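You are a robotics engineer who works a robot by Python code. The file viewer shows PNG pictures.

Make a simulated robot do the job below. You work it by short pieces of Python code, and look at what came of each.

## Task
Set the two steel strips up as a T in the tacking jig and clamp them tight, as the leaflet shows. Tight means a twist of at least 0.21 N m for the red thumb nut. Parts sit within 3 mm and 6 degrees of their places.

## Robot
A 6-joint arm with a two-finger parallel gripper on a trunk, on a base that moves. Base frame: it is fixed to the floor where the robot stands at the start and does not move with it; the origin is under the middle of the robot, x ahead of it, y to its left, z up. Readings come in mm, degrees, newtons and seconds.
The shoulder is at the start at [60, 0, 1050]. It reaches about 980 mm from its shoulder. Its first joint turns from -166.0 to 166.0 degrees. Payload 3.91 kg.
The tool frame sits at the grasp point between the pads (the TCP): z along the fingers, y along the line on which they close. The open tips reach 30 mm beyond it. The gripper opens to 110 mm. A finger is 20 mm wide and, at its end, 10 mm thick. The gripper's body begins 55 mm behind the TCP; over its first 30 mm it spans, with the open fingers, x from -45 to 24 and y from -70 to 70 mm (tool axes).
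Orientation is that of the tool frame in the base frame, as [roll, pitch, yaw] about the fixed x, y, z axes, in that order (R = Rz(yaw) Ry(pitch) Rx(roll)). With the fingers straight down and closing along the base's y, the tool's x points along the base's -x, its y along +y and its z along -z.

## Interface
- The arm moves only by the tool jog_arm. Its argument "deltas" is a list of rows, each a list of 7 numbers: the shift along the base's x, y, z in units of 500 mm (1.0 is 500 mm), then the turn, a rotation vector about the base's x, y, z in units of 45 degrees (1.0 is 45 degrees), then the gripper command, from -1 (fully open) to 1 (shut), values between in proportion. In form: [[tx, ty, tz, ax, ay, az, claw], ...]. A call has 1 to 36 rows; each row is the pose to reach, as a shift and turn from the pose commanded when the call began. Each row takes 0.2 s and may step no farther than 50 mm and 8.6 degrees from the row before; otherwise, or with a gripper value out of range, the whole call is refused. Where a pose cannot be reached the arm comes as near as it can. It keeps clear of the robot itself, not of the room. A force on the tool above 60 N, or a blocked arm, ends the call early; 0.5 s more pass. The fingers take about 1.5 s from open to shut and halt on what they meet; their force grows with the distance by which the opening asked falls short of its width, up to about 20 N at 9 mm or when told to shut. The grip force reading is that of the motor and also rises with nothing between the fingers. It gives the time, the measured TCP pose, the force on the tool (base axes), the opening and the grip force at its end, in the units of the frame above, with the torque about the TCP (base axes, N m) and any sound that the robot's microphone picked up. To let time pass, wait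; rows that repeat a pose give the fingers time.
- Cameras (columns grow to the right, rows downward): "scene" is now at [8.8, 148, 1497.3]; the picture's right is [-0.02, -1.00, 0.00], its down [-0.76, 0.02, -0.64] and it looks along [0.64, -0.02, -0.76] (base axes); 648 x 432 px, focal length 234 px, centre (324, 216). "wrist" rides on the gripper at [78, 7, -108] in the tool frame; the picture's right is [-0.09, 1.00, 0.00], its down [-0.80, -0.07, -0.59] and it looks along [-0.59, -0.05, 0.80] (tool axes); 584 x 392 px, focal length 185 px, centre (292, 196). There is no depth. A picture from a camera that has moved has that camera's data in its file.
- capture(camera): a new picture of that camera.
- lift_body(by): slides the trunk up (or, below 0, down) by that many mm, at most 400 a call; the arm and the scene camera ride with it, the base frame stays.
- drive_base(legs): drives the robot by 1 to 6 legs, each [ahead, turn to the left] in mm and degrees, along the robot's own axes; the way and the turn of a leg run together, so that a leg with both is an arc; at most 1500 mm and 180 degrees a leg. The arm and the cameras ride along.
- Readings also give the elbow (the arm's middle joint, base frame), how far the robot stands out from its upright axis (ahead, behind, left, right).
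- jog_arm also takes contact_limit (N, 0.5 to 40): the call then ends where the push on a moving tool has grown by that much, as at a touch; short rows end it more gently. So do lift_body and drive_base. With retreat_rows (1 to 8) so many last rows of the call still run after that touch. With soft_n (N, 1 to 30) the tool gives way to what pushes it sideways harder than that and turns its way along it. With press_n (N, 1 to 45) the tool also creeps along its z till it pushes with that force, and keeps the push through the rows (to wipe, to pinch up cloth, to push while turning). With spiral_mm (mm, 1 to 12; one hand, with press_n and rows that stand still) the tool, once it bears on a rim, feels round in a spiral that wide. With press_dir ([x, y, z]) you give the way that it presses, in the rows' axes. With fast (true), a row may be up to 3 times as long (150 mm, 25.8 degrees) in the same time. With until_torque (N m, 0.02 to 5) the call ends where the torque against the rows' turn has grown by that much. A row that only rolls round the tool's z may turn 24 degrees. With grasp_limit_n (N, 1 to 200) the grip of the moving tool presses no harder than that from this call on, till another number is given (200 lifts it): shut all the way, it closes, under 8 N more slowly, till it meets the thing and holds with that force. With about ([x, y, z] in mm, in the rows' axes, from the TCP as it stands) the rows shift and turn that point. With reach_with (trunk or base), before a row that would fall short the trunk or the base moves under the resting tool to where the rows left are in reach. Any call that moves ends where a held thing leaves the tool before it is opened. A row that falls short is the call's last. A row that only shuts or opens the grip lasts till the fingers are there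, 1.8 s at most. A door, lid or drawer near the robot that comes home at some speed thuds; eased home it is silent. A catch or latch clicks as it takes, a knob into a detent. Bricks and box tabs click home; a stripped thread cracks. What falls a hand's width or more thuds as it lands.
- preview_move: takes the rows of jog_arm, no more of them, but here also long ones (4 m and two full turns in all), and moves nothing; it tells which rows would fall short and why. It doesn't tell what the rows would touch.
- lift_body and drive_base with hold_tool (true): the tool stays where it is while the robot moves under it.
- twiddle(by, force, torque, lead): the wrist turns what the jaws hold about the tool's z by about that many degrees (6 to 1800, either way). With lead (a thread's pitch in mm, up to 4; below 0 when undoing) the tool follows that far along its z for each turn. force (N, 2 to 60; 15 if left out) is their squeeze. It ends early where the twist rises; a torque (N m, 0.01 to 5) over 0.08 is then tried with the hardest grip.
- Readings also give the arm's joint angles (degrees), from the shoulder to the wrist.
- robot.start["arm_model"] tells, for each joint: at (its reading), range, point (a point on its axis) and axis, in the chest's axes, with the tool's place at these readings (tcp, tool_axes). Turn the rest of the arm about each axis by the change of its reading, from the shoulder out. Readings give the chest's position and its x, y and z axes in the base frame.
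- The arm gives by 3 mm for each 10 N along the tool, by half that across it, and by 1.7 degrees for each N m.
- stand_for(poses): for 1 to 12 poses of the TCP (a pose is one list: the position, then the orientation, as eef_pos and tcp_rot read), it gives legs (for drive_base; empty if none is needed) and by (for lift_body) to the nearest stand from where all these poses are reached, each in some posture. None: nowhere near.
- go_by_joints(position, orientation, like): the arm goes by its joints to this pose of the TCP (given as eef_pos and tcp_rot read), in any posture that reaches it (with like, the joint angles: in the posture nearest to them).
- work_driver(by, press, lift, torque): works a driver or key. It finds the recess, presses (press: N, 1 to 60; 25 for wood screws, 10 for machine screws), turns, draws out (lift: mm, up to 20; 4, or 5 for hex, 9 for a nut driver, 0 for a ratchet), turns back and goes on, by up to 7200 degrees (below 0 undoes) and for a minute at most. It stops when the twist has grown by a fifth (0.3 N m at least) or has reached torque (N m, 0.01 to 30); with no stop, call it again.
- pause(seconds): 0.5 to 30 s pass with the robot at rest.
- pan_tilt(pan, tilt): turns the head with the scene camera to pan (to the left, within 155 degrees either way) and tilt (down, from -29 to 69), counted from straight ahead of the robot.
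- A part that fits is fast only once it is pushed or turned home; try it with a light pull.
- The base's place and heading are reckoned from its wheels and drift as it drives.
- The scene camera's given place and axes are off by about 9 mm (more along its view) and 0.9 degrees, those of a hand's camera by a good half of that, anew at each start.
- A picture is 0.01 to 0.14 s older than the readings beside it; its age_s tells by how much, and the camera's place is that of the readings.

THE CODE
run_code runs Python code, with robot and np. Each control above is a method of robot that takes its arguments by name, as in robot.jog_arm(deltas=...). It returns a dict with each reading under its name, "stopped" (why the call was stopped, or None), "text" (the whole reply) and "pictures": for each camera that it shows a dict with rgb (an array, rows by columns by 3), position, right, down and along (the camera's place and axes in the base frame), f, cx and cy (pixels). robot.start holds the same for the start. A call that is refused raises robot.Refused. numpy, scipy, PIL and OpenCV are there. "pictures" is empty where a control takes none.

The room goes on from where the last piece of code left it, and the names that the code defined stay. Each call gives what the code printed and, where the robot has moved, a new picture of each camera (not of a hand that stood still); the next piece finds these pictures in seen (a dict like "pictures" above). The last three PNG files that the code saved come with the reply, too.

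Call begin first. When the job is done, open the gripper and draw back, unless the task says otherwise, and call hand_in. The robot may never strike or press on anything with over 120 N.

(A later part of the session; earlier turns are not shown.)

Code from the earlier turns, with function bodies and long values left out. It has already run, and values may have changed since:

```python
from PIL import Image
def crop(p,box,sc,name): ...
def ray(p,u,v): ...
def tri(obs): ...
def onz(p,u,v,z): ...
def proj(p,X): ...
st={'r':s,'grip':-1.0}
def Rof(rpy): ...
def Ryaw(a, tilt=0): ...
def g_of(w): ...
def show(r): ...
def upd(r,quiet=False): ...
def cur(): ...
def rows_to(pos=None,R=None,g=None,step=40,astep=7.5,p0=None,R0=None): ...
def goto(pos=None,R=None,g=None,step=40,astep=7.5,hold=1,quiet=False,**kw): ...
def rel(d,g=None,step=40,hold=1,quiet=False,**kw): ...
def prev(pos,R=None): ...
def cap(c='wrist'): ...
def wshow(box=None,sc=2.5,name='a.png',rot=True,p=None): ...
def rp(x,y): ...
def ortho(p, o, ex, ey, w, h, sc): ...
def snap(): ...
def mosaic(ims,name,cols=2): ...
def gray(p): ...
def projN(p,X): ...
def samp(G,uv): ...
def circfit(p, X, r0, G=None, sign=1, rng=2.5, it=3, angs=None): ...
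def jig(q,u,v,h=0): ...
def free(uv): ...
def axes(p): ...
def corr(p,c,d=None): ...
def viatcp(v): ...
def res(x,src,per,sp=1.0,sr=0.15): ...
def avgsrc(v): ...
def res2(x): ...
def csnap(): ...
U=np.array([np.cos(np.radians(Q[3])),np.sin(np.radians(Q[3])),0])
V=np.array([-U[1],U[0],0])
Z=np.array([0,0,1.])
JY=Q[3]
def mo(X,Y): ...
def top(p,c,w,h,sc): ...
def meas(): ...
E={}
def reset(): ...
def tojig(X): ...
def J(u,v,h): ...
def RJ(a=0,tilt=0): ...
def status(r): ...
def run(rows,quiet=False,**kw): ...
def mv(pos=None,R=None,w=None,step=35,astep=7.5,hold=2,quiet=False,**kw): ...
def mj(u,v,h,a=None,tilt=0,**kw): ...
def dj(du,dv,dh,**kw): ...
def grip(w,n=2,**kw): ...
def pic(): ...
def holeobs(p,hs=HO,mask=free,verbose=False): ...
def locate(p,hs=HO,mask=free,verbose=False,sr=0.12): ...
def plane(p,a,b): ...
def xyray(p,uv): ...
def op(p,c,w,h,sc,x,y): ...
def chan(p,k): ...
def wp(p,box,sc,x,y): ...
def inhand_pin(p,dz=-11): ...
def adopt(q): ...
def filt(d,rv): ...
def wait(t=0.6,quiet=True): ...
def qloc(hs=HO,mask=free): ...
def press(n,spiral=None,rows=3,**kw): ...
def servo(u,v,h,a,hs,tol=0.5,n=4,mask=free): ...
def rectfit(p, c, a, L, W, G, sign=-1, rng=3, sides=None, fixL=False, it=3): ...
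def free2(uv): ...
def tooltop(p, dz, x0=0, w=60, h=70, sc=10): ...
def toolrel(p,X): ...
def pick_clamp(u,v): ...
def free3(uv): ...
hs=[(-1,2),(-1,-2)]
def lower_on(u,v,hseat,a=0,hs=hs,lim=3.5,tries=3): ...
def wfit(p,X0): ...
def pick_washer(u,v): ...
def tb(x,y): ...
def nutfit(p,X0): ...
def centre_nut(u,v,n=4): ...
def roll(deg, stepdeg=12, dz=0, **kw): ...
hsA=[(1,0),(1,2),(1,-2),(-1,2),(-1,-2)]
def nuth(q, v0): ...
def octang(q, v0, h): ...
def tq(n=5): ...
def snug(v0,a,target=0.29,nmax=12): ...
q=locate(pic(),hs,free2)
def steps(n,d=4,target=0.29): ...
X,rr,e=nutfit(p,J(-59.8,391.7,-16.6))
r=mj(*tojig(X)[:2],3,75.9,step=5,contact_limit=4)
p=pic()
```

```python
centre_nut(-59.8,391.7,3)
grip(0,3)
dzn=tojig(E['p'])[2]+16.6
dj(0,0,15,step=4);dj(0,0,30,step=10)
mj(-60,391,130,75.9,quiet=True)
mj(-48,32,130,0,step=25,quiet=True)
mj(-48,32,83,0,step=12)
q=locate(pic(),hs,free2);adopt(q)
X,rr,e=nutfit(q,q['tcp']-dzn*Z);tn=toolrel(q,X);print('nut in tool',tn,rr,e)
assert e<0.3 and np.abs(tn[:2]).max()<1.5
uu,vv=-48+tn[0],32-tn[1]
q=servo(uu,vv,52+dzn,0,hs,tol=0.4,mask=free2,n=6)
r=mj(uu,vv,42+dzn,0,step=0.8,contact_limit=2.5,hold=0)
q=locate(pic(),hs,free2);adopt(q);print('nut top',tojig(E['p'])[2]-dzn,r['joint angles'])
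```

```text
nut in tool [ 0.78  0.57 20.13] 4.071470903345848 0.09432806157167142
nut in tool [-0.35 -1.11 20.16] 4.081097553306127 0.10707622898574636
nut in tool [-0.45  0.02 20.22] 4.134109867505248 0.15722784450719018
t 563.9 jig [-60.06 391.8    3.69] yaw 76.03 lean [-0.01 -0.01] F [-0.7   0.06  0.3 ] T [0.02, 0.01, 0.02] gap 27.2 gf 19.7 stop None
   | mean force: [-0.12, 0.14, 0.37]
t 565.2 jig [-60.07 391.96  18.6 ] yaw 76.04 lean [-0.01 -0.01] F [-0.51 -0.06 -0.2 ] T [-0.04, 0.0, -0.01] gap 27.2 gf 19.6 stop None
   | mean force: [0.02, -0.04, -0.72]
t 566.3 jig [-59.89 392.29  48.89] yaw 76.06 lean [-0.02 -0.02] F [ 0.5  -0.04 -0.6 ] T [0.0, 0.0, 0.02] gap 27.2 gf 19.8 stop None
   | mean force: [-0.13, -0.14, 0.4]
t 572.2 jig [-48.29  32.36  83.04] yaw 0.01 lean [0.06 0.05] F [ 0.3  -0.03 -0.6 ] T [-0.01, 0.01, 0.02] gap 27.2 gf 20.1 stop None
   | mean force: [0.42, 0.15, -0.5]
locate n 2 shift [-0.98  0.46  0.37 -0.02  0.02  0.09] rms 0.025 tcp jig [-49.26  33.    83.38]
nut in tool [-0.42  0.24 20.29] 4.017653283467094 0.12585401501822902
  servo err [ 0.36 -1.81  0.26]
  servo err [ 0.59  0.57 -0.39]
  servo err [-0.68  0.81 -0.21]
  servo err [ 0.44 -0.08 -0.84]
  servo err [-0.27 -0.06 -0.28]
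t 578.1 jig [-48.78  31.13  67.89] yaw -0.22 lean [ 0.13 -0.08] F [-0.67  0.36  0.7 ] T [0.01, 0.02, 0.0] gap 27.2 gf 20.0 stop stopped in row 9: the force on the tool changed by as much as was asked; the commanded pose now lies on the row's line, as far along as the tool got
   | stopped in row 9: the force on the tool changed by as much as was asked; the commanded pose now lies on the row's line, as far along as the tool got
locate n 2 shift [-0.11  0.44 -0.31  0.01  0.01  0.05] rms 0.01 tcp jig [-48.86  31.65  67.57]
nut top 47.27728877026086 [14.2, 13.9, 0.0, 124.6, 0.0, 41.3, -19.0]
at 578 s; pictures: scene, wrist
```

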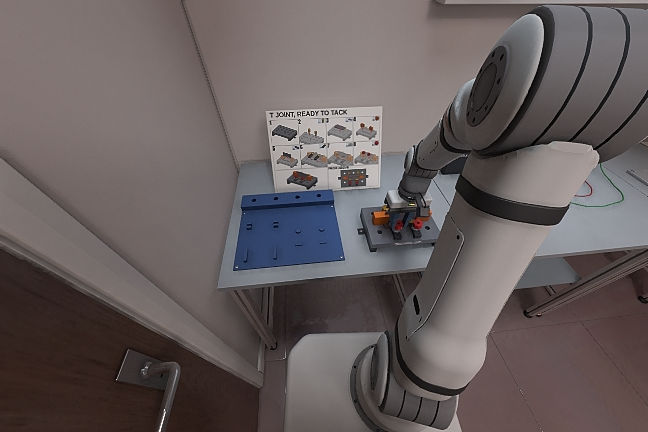

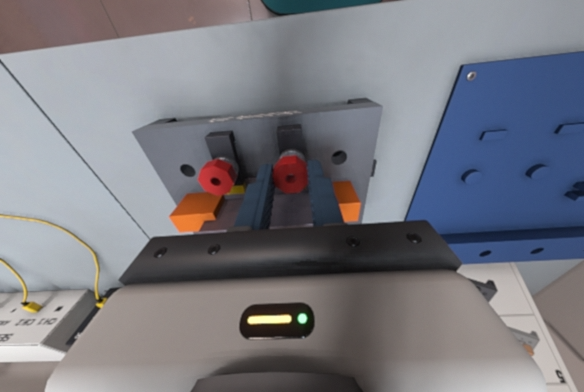

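```python
dj(0.6,0.3,0,quiet=True)
r=roll(-135,stepdeg=8)
r=roll(160,stepdeg=8,press_n=4,until_torque=0.15)
r=roll(155,stepdeg=8,press_n=4,until_torque=0.15)
q=locate(pic(),hsA,free2);adopt(q);h0=tojig(E['p'])[2]
r=dj(0,0,4,step=0.5,contact_limit=9,hold=3)
q=locate(pic(),hsA,free2);adopt(q)
print('rose by',tojig(E['p'])[2]-h0,'nut top',tojig(E['p'])[2]-dzn)
```

```text
t 582.6 jig [-47.84  31.64  67.39] yaw 134.90 lean [-0.05  0.1 ] F [-2.4  -0.99  0.7 ] T [-0.03, 0.08, -0.02] gap 27.4 gf 19.6 stop None
   j7 -154.4
t 587.0 jig [-48.49  31.76  66.32] yaw -24.51 lean [-0.28  0.05] F [-5.95  0.83  3.3 ] T [0.02, 0.03, 0.03] gap 27.1 gf 19.9 stop None
   j7 5.3
t 591.4 jig [-47.53  32.    66.72] yaw -179.89 lean [-0.08  0.29] F [-0.62 -0.25  4.6 ] T [-0.03, 0.06, 0.03] gap 27.0 gf 20.3 stop None
   j7 160.2
locate n 5 shift [ 0.19  0.12 -0.74  0.1  -0.01  0.1 ] rms 0.039 tcp jig [-47.31  32.15  65.97]
t 593.7 jig [-47.47  32.18  66.14] yaw -179.95 lean [-0.23  0.51] F [-2.79  0.25 -6.7 ] T [0.06, -0.01, 0.03] gap 27.1 gf 20.0 stop None
   | mean force: [-2.69, -0.5, -7.5]
locate n 5 shift [ 0.22 -0.2  -0.18  0.05 -0.02 -0.06] rms 0.045 tcp jig [-47.22  32.12  65.94]
rose by -0.03132473310449768 nut top 45.64624221785041
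at 594 s; pictures: scene, wrist
```

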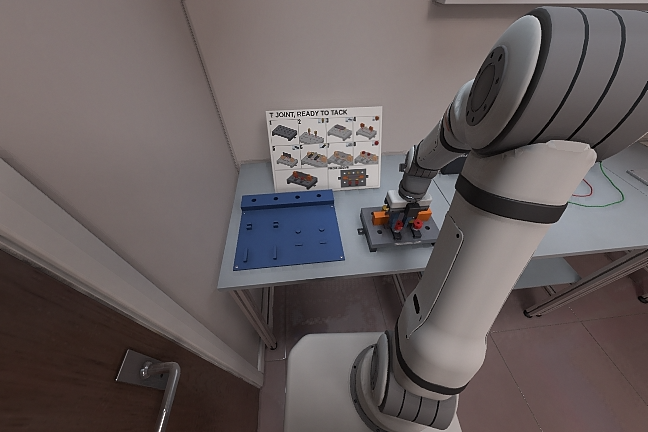

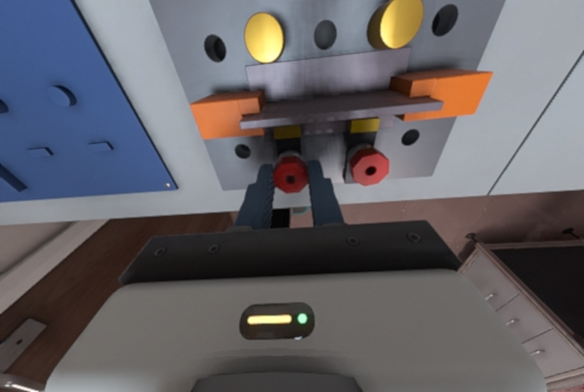

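```python
run([[0,0,-2.2/500,0,0,0,1]]*3)
grip(40,2)
r=roll(-180,stepdeg=15)
q=locate(pic(),hs,free2);adopt(q)
q=servo(-48,32,62.2,0,hs,tol=0.5,mask=free2,n=4)
nuth(q,32)
r=robot.twiddle(by=1500,lead=1.25,force=15,torque=0.30);st['r']=r;reset();status(r);print(r['joint angles'])
q=locate(pic(),hs,free2);adopt(q)
hn=nuth(q,32)
a=octang(q,32,hn)
Image.fromarray(top(q,J(-48,32,41.3),50,50,16)).save('a.png')
```

```text
t 594.4 jig [-47.26  32.14  64.01] yaw 179.99 lean [-0.21  0.54] F [-1.2   0.11 -2.2 ] T [0.02, 0.05, 0.01] gap 27.1 gf 20.2 stop None
   | mean force: [-0.8, -0.12, -2.15]
t 595.4 jig [-47.28  32.06  64.26] yaw 179.99 lean [-0.2  0.5] F [ 0.  -1.1 -0.3] T [-0.01, 0.01, -0.05] gap 40.2 gf 0.0 stop None
   | mean force: [-0.47, -0.09, -0.38]
t 598.2 jig [-47.1   31.63  65.06] yaw 0.02 lean [ 0.11 -0.36] F [-0.38  0.23 -0.7 ] T [-0.01, 0.0, -0.02] gap 40.2 gf 0.0 stop None
   j7 -19.0
locate n 2 shift [-0.03  0.26  0.83  0.01 -0.01 -0.01] rms 0.009 tcp jig [-47.09  31.88  65.9 ]
  servo err [0.21 0.7  0.07]
  servo err [ 0.24 -0.25 -0.13]
nut top [-47.98  32.16  45.57] 3.99 0.15
t 673.7 jig [-48.12  30.95  59.38] yaw -53.15 lean [-0.24  0.41] F [ 0.38 -0.23  0.1 ] T [-0.02, 0.03, -0.01] gap 42.4 gf 0.0 stop the twist at the wrist rose to the torque asked for
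   | mean force: [-0.28, 0.1, 0.0]
   | fingers rolled: 1125.0
   | strokes: 9
   | stopped: the twist at the wrist rose to the torque asked for
[14.4, 15.0, 0.0, 124.7, 0.5, 40.7, 33.3]
locate n 1 shift [-0.23  0.99 -0.12  0.03  0.01  0.01] rms 0.006 tcp jig [-48.27  32.02  59.21]
nut top [-48.13  31.93  42.13] 3.97 0.21
octagon (np.float64(0.22467559596110004), np.float64(40.0), array([13.38,  0.02,  0.  ]))
at 674 s; pictures: scene, wrist, a.png
```

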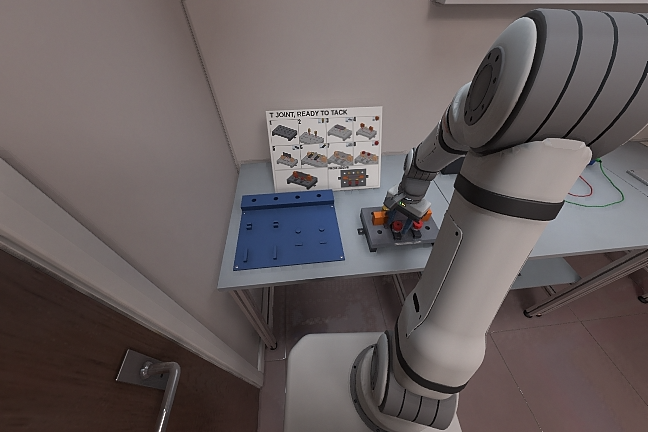

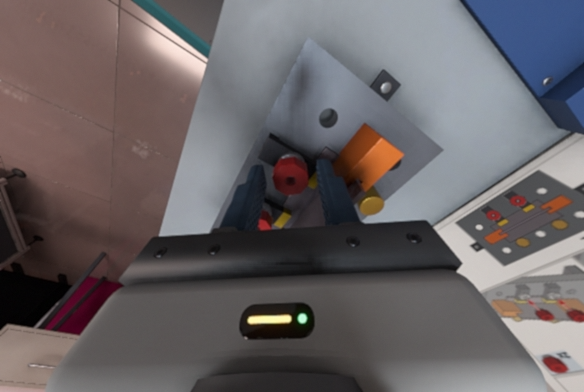

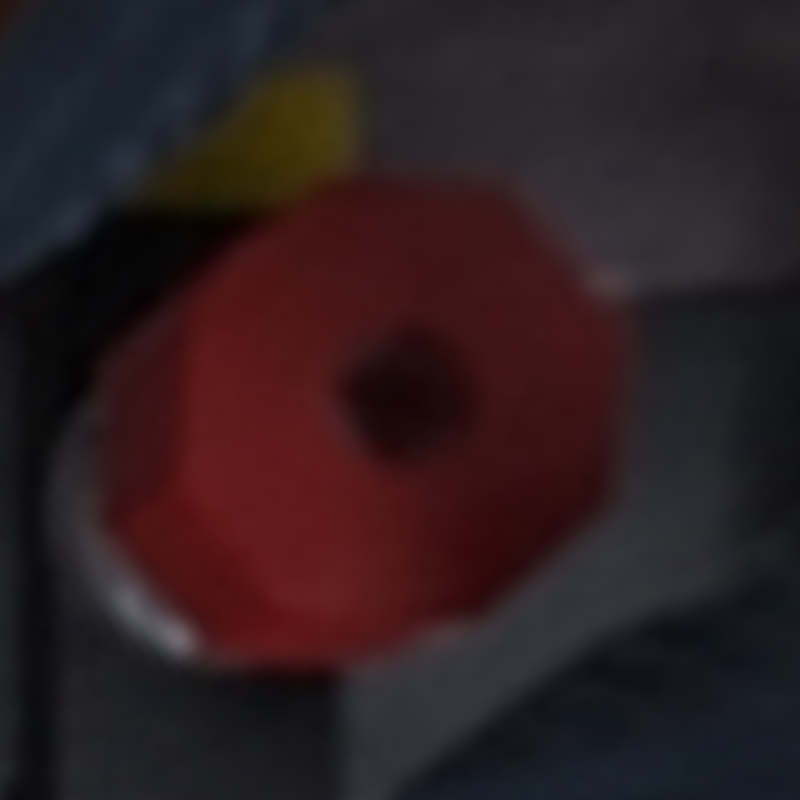

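```python
q=servo(-48,32,57.8,-5,hs,tol=0.5,mask=free2,n=4)
nuth(q,32)
grip(0,3);print('shut',tq(3))
for i in range(4):
    r=run([[0,0,0,0,0,-2/45,1],[0,0,0,0,0,-4/45,1]],quiet=False)
    tq(2)
```

```text
servo err [-0.73 -0.47 -0.49]
  servo err [1.01 0.25 0.92]
  servo err [-0.05 -0.66 -0.25]
  servo err [-0.8   0.68  0.4 ]
nut top [-48.05  31.77  41.5 ] 3.91 0.15
t 678.9 jig [-48.78  32.58  58.19] yaw -4.69 lean [-0.03 -0.06] F [-2.12 -2.42 -0.9 ] T [0.01, -0.01, 0.01] gap 27.0 gf 19.6 stop None
   | mean force: [-0.56, -1.77, -0.23]
shut (np.float64(0.016666666666666666), np.float64(0.002721655269759087))
t 680.5 jig [-48.64  32.23  58.21] yaw -8.50 lean [-0.01 -0.1 ] F [-0.84 -3.84  0.4 ] T [0.01, 0.03, 0.32] gap 27.0 gf 19.9 stop None
t 681.7 jig [-48.62  31.97  58.15] yaw -12.34 lean [ 0.   -0.15] F [-1.35 -3.9   0.5 ] T [0.03, 0.07, 0.32] gap 27.0 gf 19.7 stop None
t 683.0 jig [-48.58  31.69  57.89] yaw -16.27 lean [-0.03 -0.17] F [-0.81 -2.34  0.9 ] T [-0.03, 0.03, 0.31] gap 27.0 gf 20.3 stop None
t 684.2 jig [-48.7   31.63  57.72] yaw -20.13 lean [-0.03 -0.18] F [-0.9  -3.33  0.9 ] T [0.04, 0.0, 0.33] gap 27.0 gf 20.5 stop None
at 685 s; pictures: scene, wrist
```

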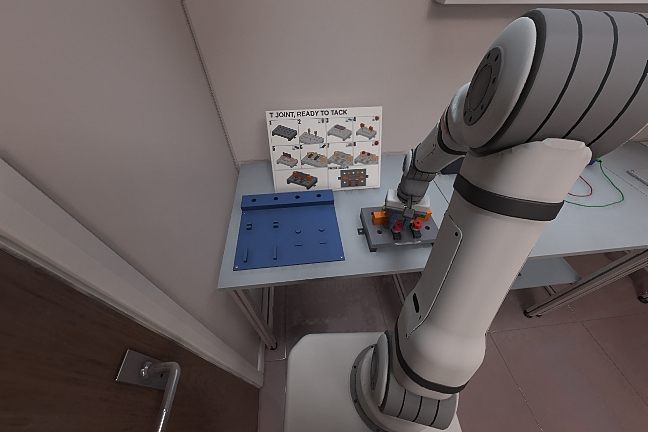

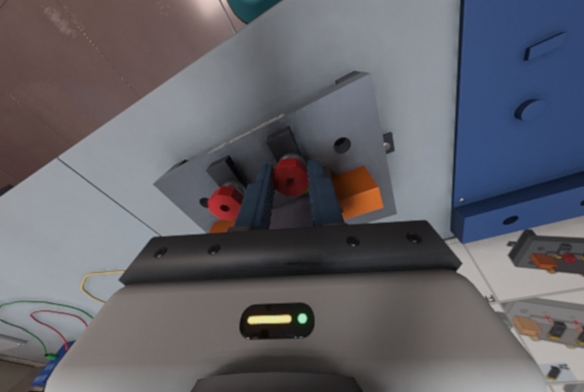

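```python
run([[*((0.3*V+0.1*U)/500),0,0,0,1]],quiet=True)
for sp in (0.5,0.5,0.25):
    r=run([[0,0,0,0,0,-sp*(i+1)/45,1] for i in range(8)],quiet=True)
    seq=[r['ft_torque'][2]];t0=r['clock']
    for k in range(5):
        r=robot.jog_arm(deltas=[[0,0,0,0,0,0,1.0]]);st['r']=r;seq.append(r['ft_torque'][2])
    print(sp*5,'deg/s',seq,round(r['clock']-t0,1),'s')
```

```text
2.5 deg/s [0.38, 0.23, 0.11, 0.1, 0.11, 0.07] 1.4 s
2.5 deg/s [0.37, 0.2, 0.14, 0.11, 0.11, 0.11] 1.5 s
1.25 deg/s [0.25, 0.22, 0.08, 0.08, 0.16, 0.08] 1.5 s
at 695 s; pictures: scene, wrist
```

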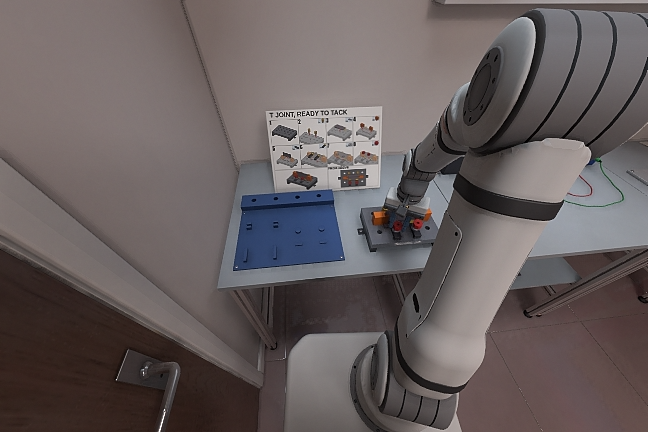

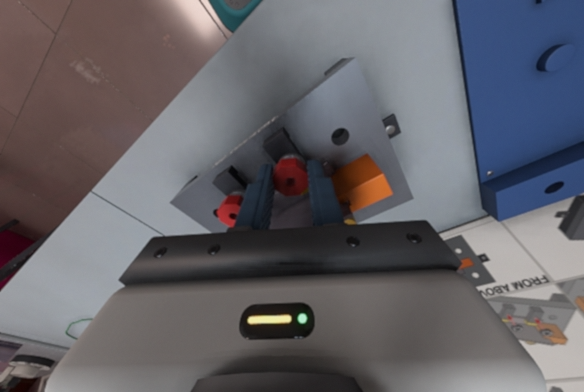

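```python
grip(42,2)
dj(0,0,70,step=14)
mj(45,0,140,0,w=100)
q=locate(pic(),[(-1,2),(-1,-2),(1,2),(1,-2)],free2);adopt(q);Z1=q
Image.fromarray(top(q,J(-15,0,15.5),220,150,6.5)).save('a.png')
mj(-35,0,140,180-25,w=100,quiet=True)
q=locate(pic(),hsA,free2);adopt(q);Z2=q
Image.fromarray(top(q,J(-5,0,5.5),220,150,6.5)).save('b.png')
```

```text
t 695.9 jig [-48.43  32.07  58.12] yaw -30.86 lean [-0.11  0.23] F [ 0.67 -0.36  1.  ] T [-0.01, -0.03, 0.0] gap 42.2 gf 0.0 stop None
   | mean force: [-0.33, -1.07, -0.22]
t 697.7 jig [-48.14  32.3  128.18] yaw -30.84 lean [-0.09  0.22] F [ 0.16 -0.42  0.  ] T [0.0, 0.01, -0.02] gap 42.2 gf 0.1 stop None
   | mean force: [-0.32, 0.42, 0.27]
t 699.2 jig [ 46.85  -0.15 137.47] yaw 0.15 lean [ 0.47 -0.07] F [-0.4   0.04 -0.1 ] T [0.0, -0.02, -0.03] gap 100.5 gf 0.0 stop None
   | mean force: [0.19, 0.0, 0.17]
locate n 4 shift [-0.5   0.29  0.55  0.01  0.03 -0.  ] rms 0.016 tcp jig [ 46.32   0.21 137.98]
locate n 4 shift [ 0.89  1.33  0.95  0.07 -0.06  0.04] rms 0.03 tcp jig [-33.62   2.03 141.37]
at 704 s; pictures: scene, wrist, a.png, b.png
```

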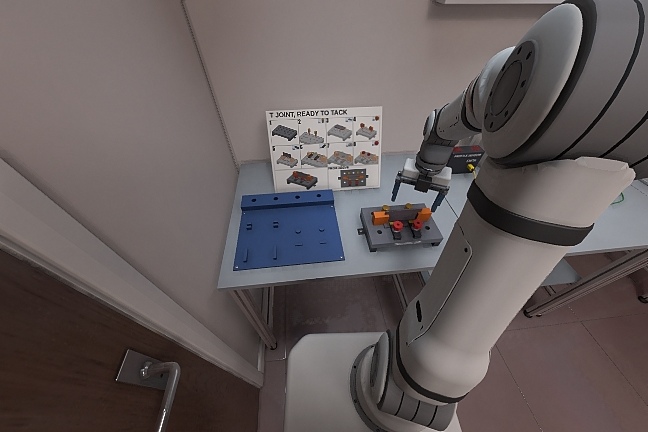

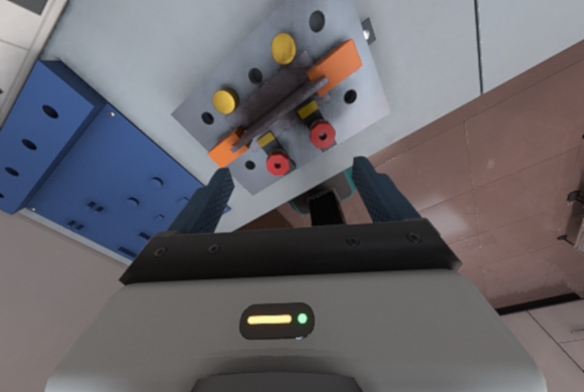

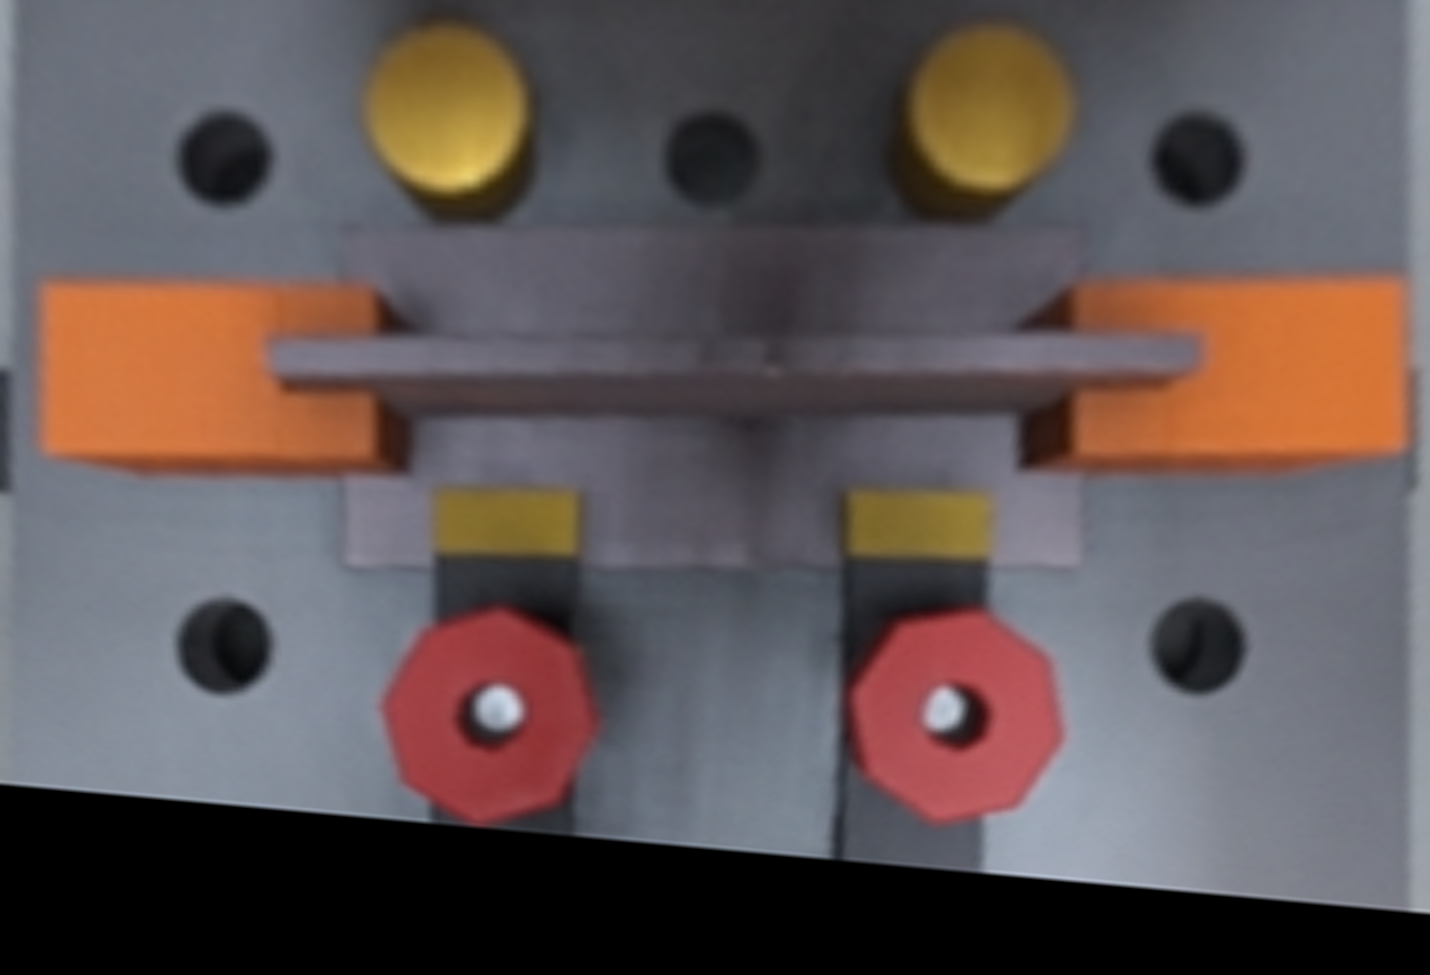

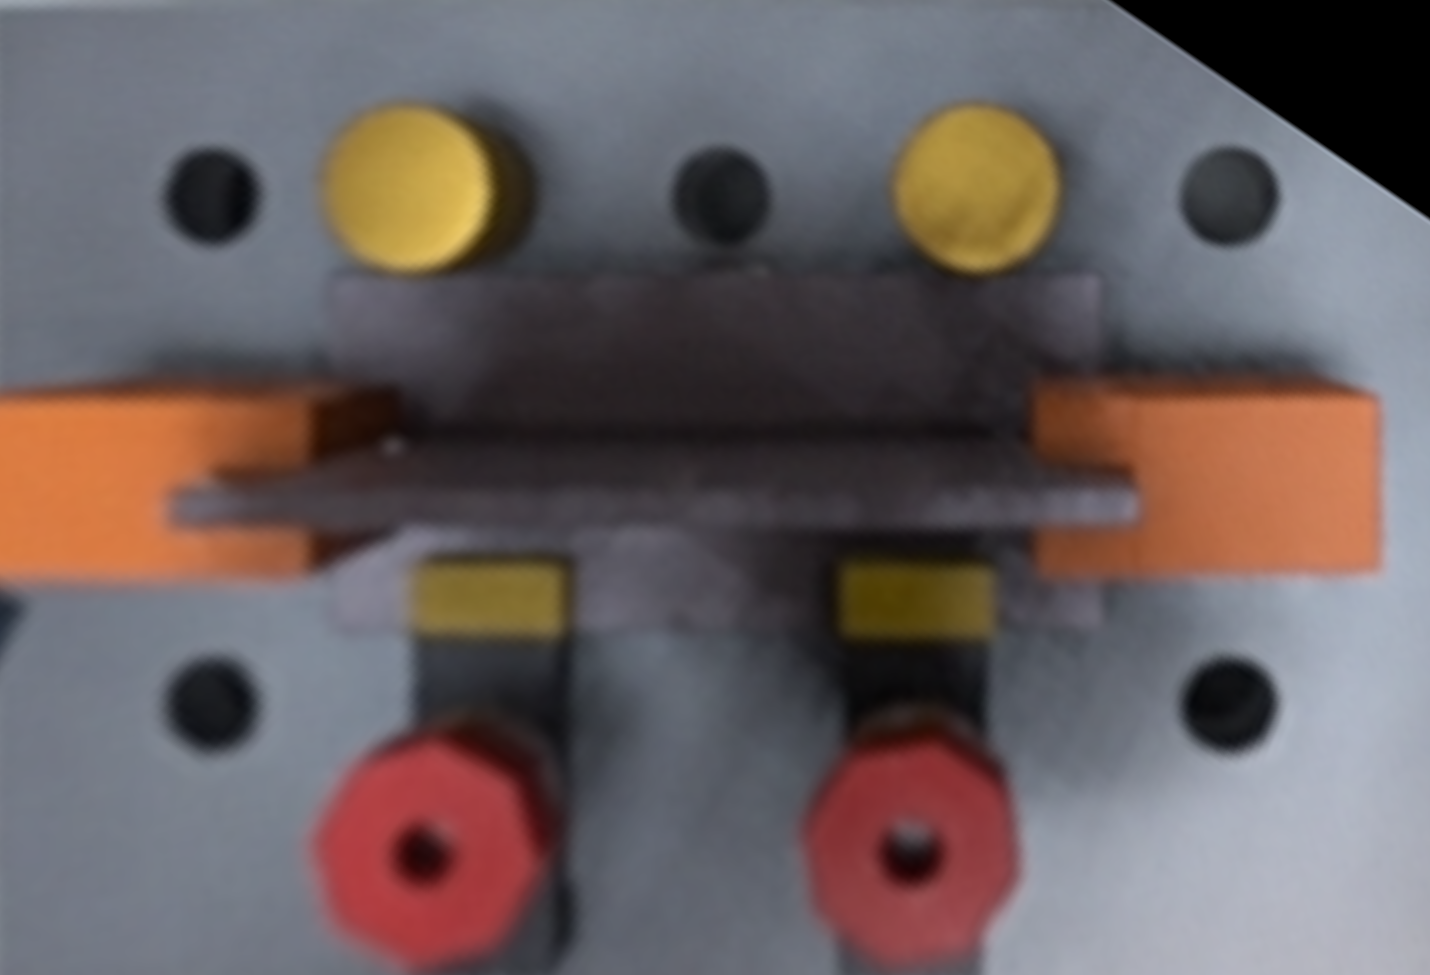

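```python
mj(-35,0,170,0,w=110,quiet=True)
mv(J(-40,0,150),RJ(0,-18))
wshow((170,20,410,180),6,'a.png',p=pic())
mj(-60,120,280,0)
```

```text
t 710.0 jig [-40.01   0.32 150.16] yaw -0.02 lean [17.72  0.11] F [ 0.25 -0.52 -0.5 ] T [0.01, 0.01, 0.0] gap 110.0 gf 0.0 stop None
   | mean force: [0.22, -0.53, 0.04]
t 711.8 jig [-59.91 120.04 280.5 ] yaw -0.08 lean [0.08 0.04] F [-0.01  1.   -1.1 ] T [-0.04, -0.02, -0.05] gap 110.0 gf 0.2 stop None
   | mean force: [0.2, 0.38, 0.23]
at 712 s; pictures: scene, wrist, a.png
```

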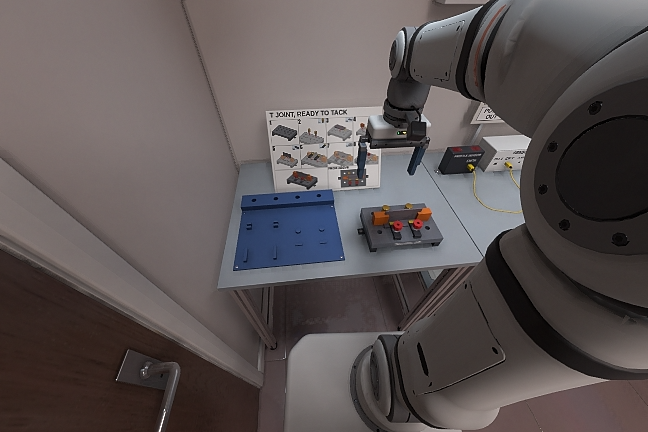

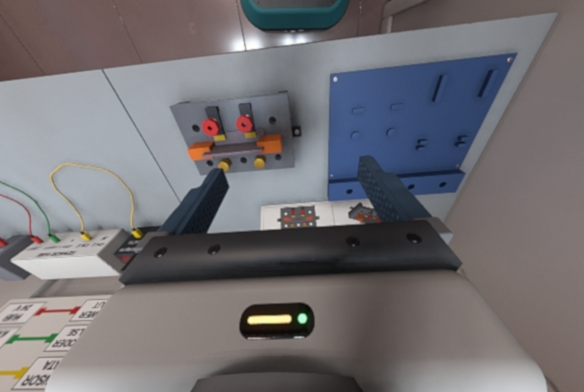

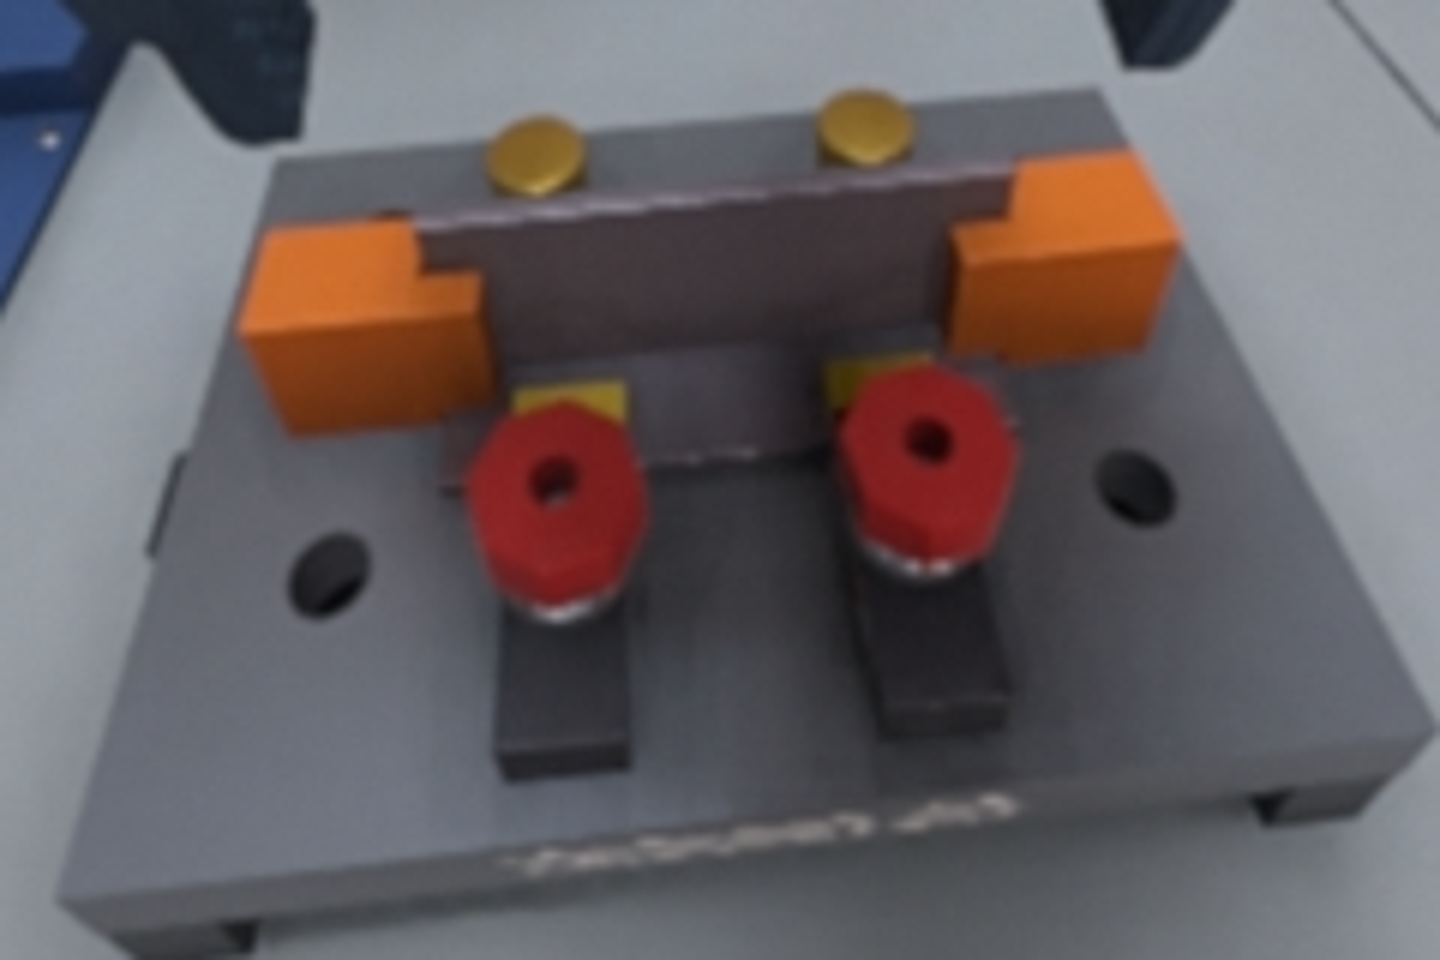

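Request:
hand_in()

```text
Handed in.
```

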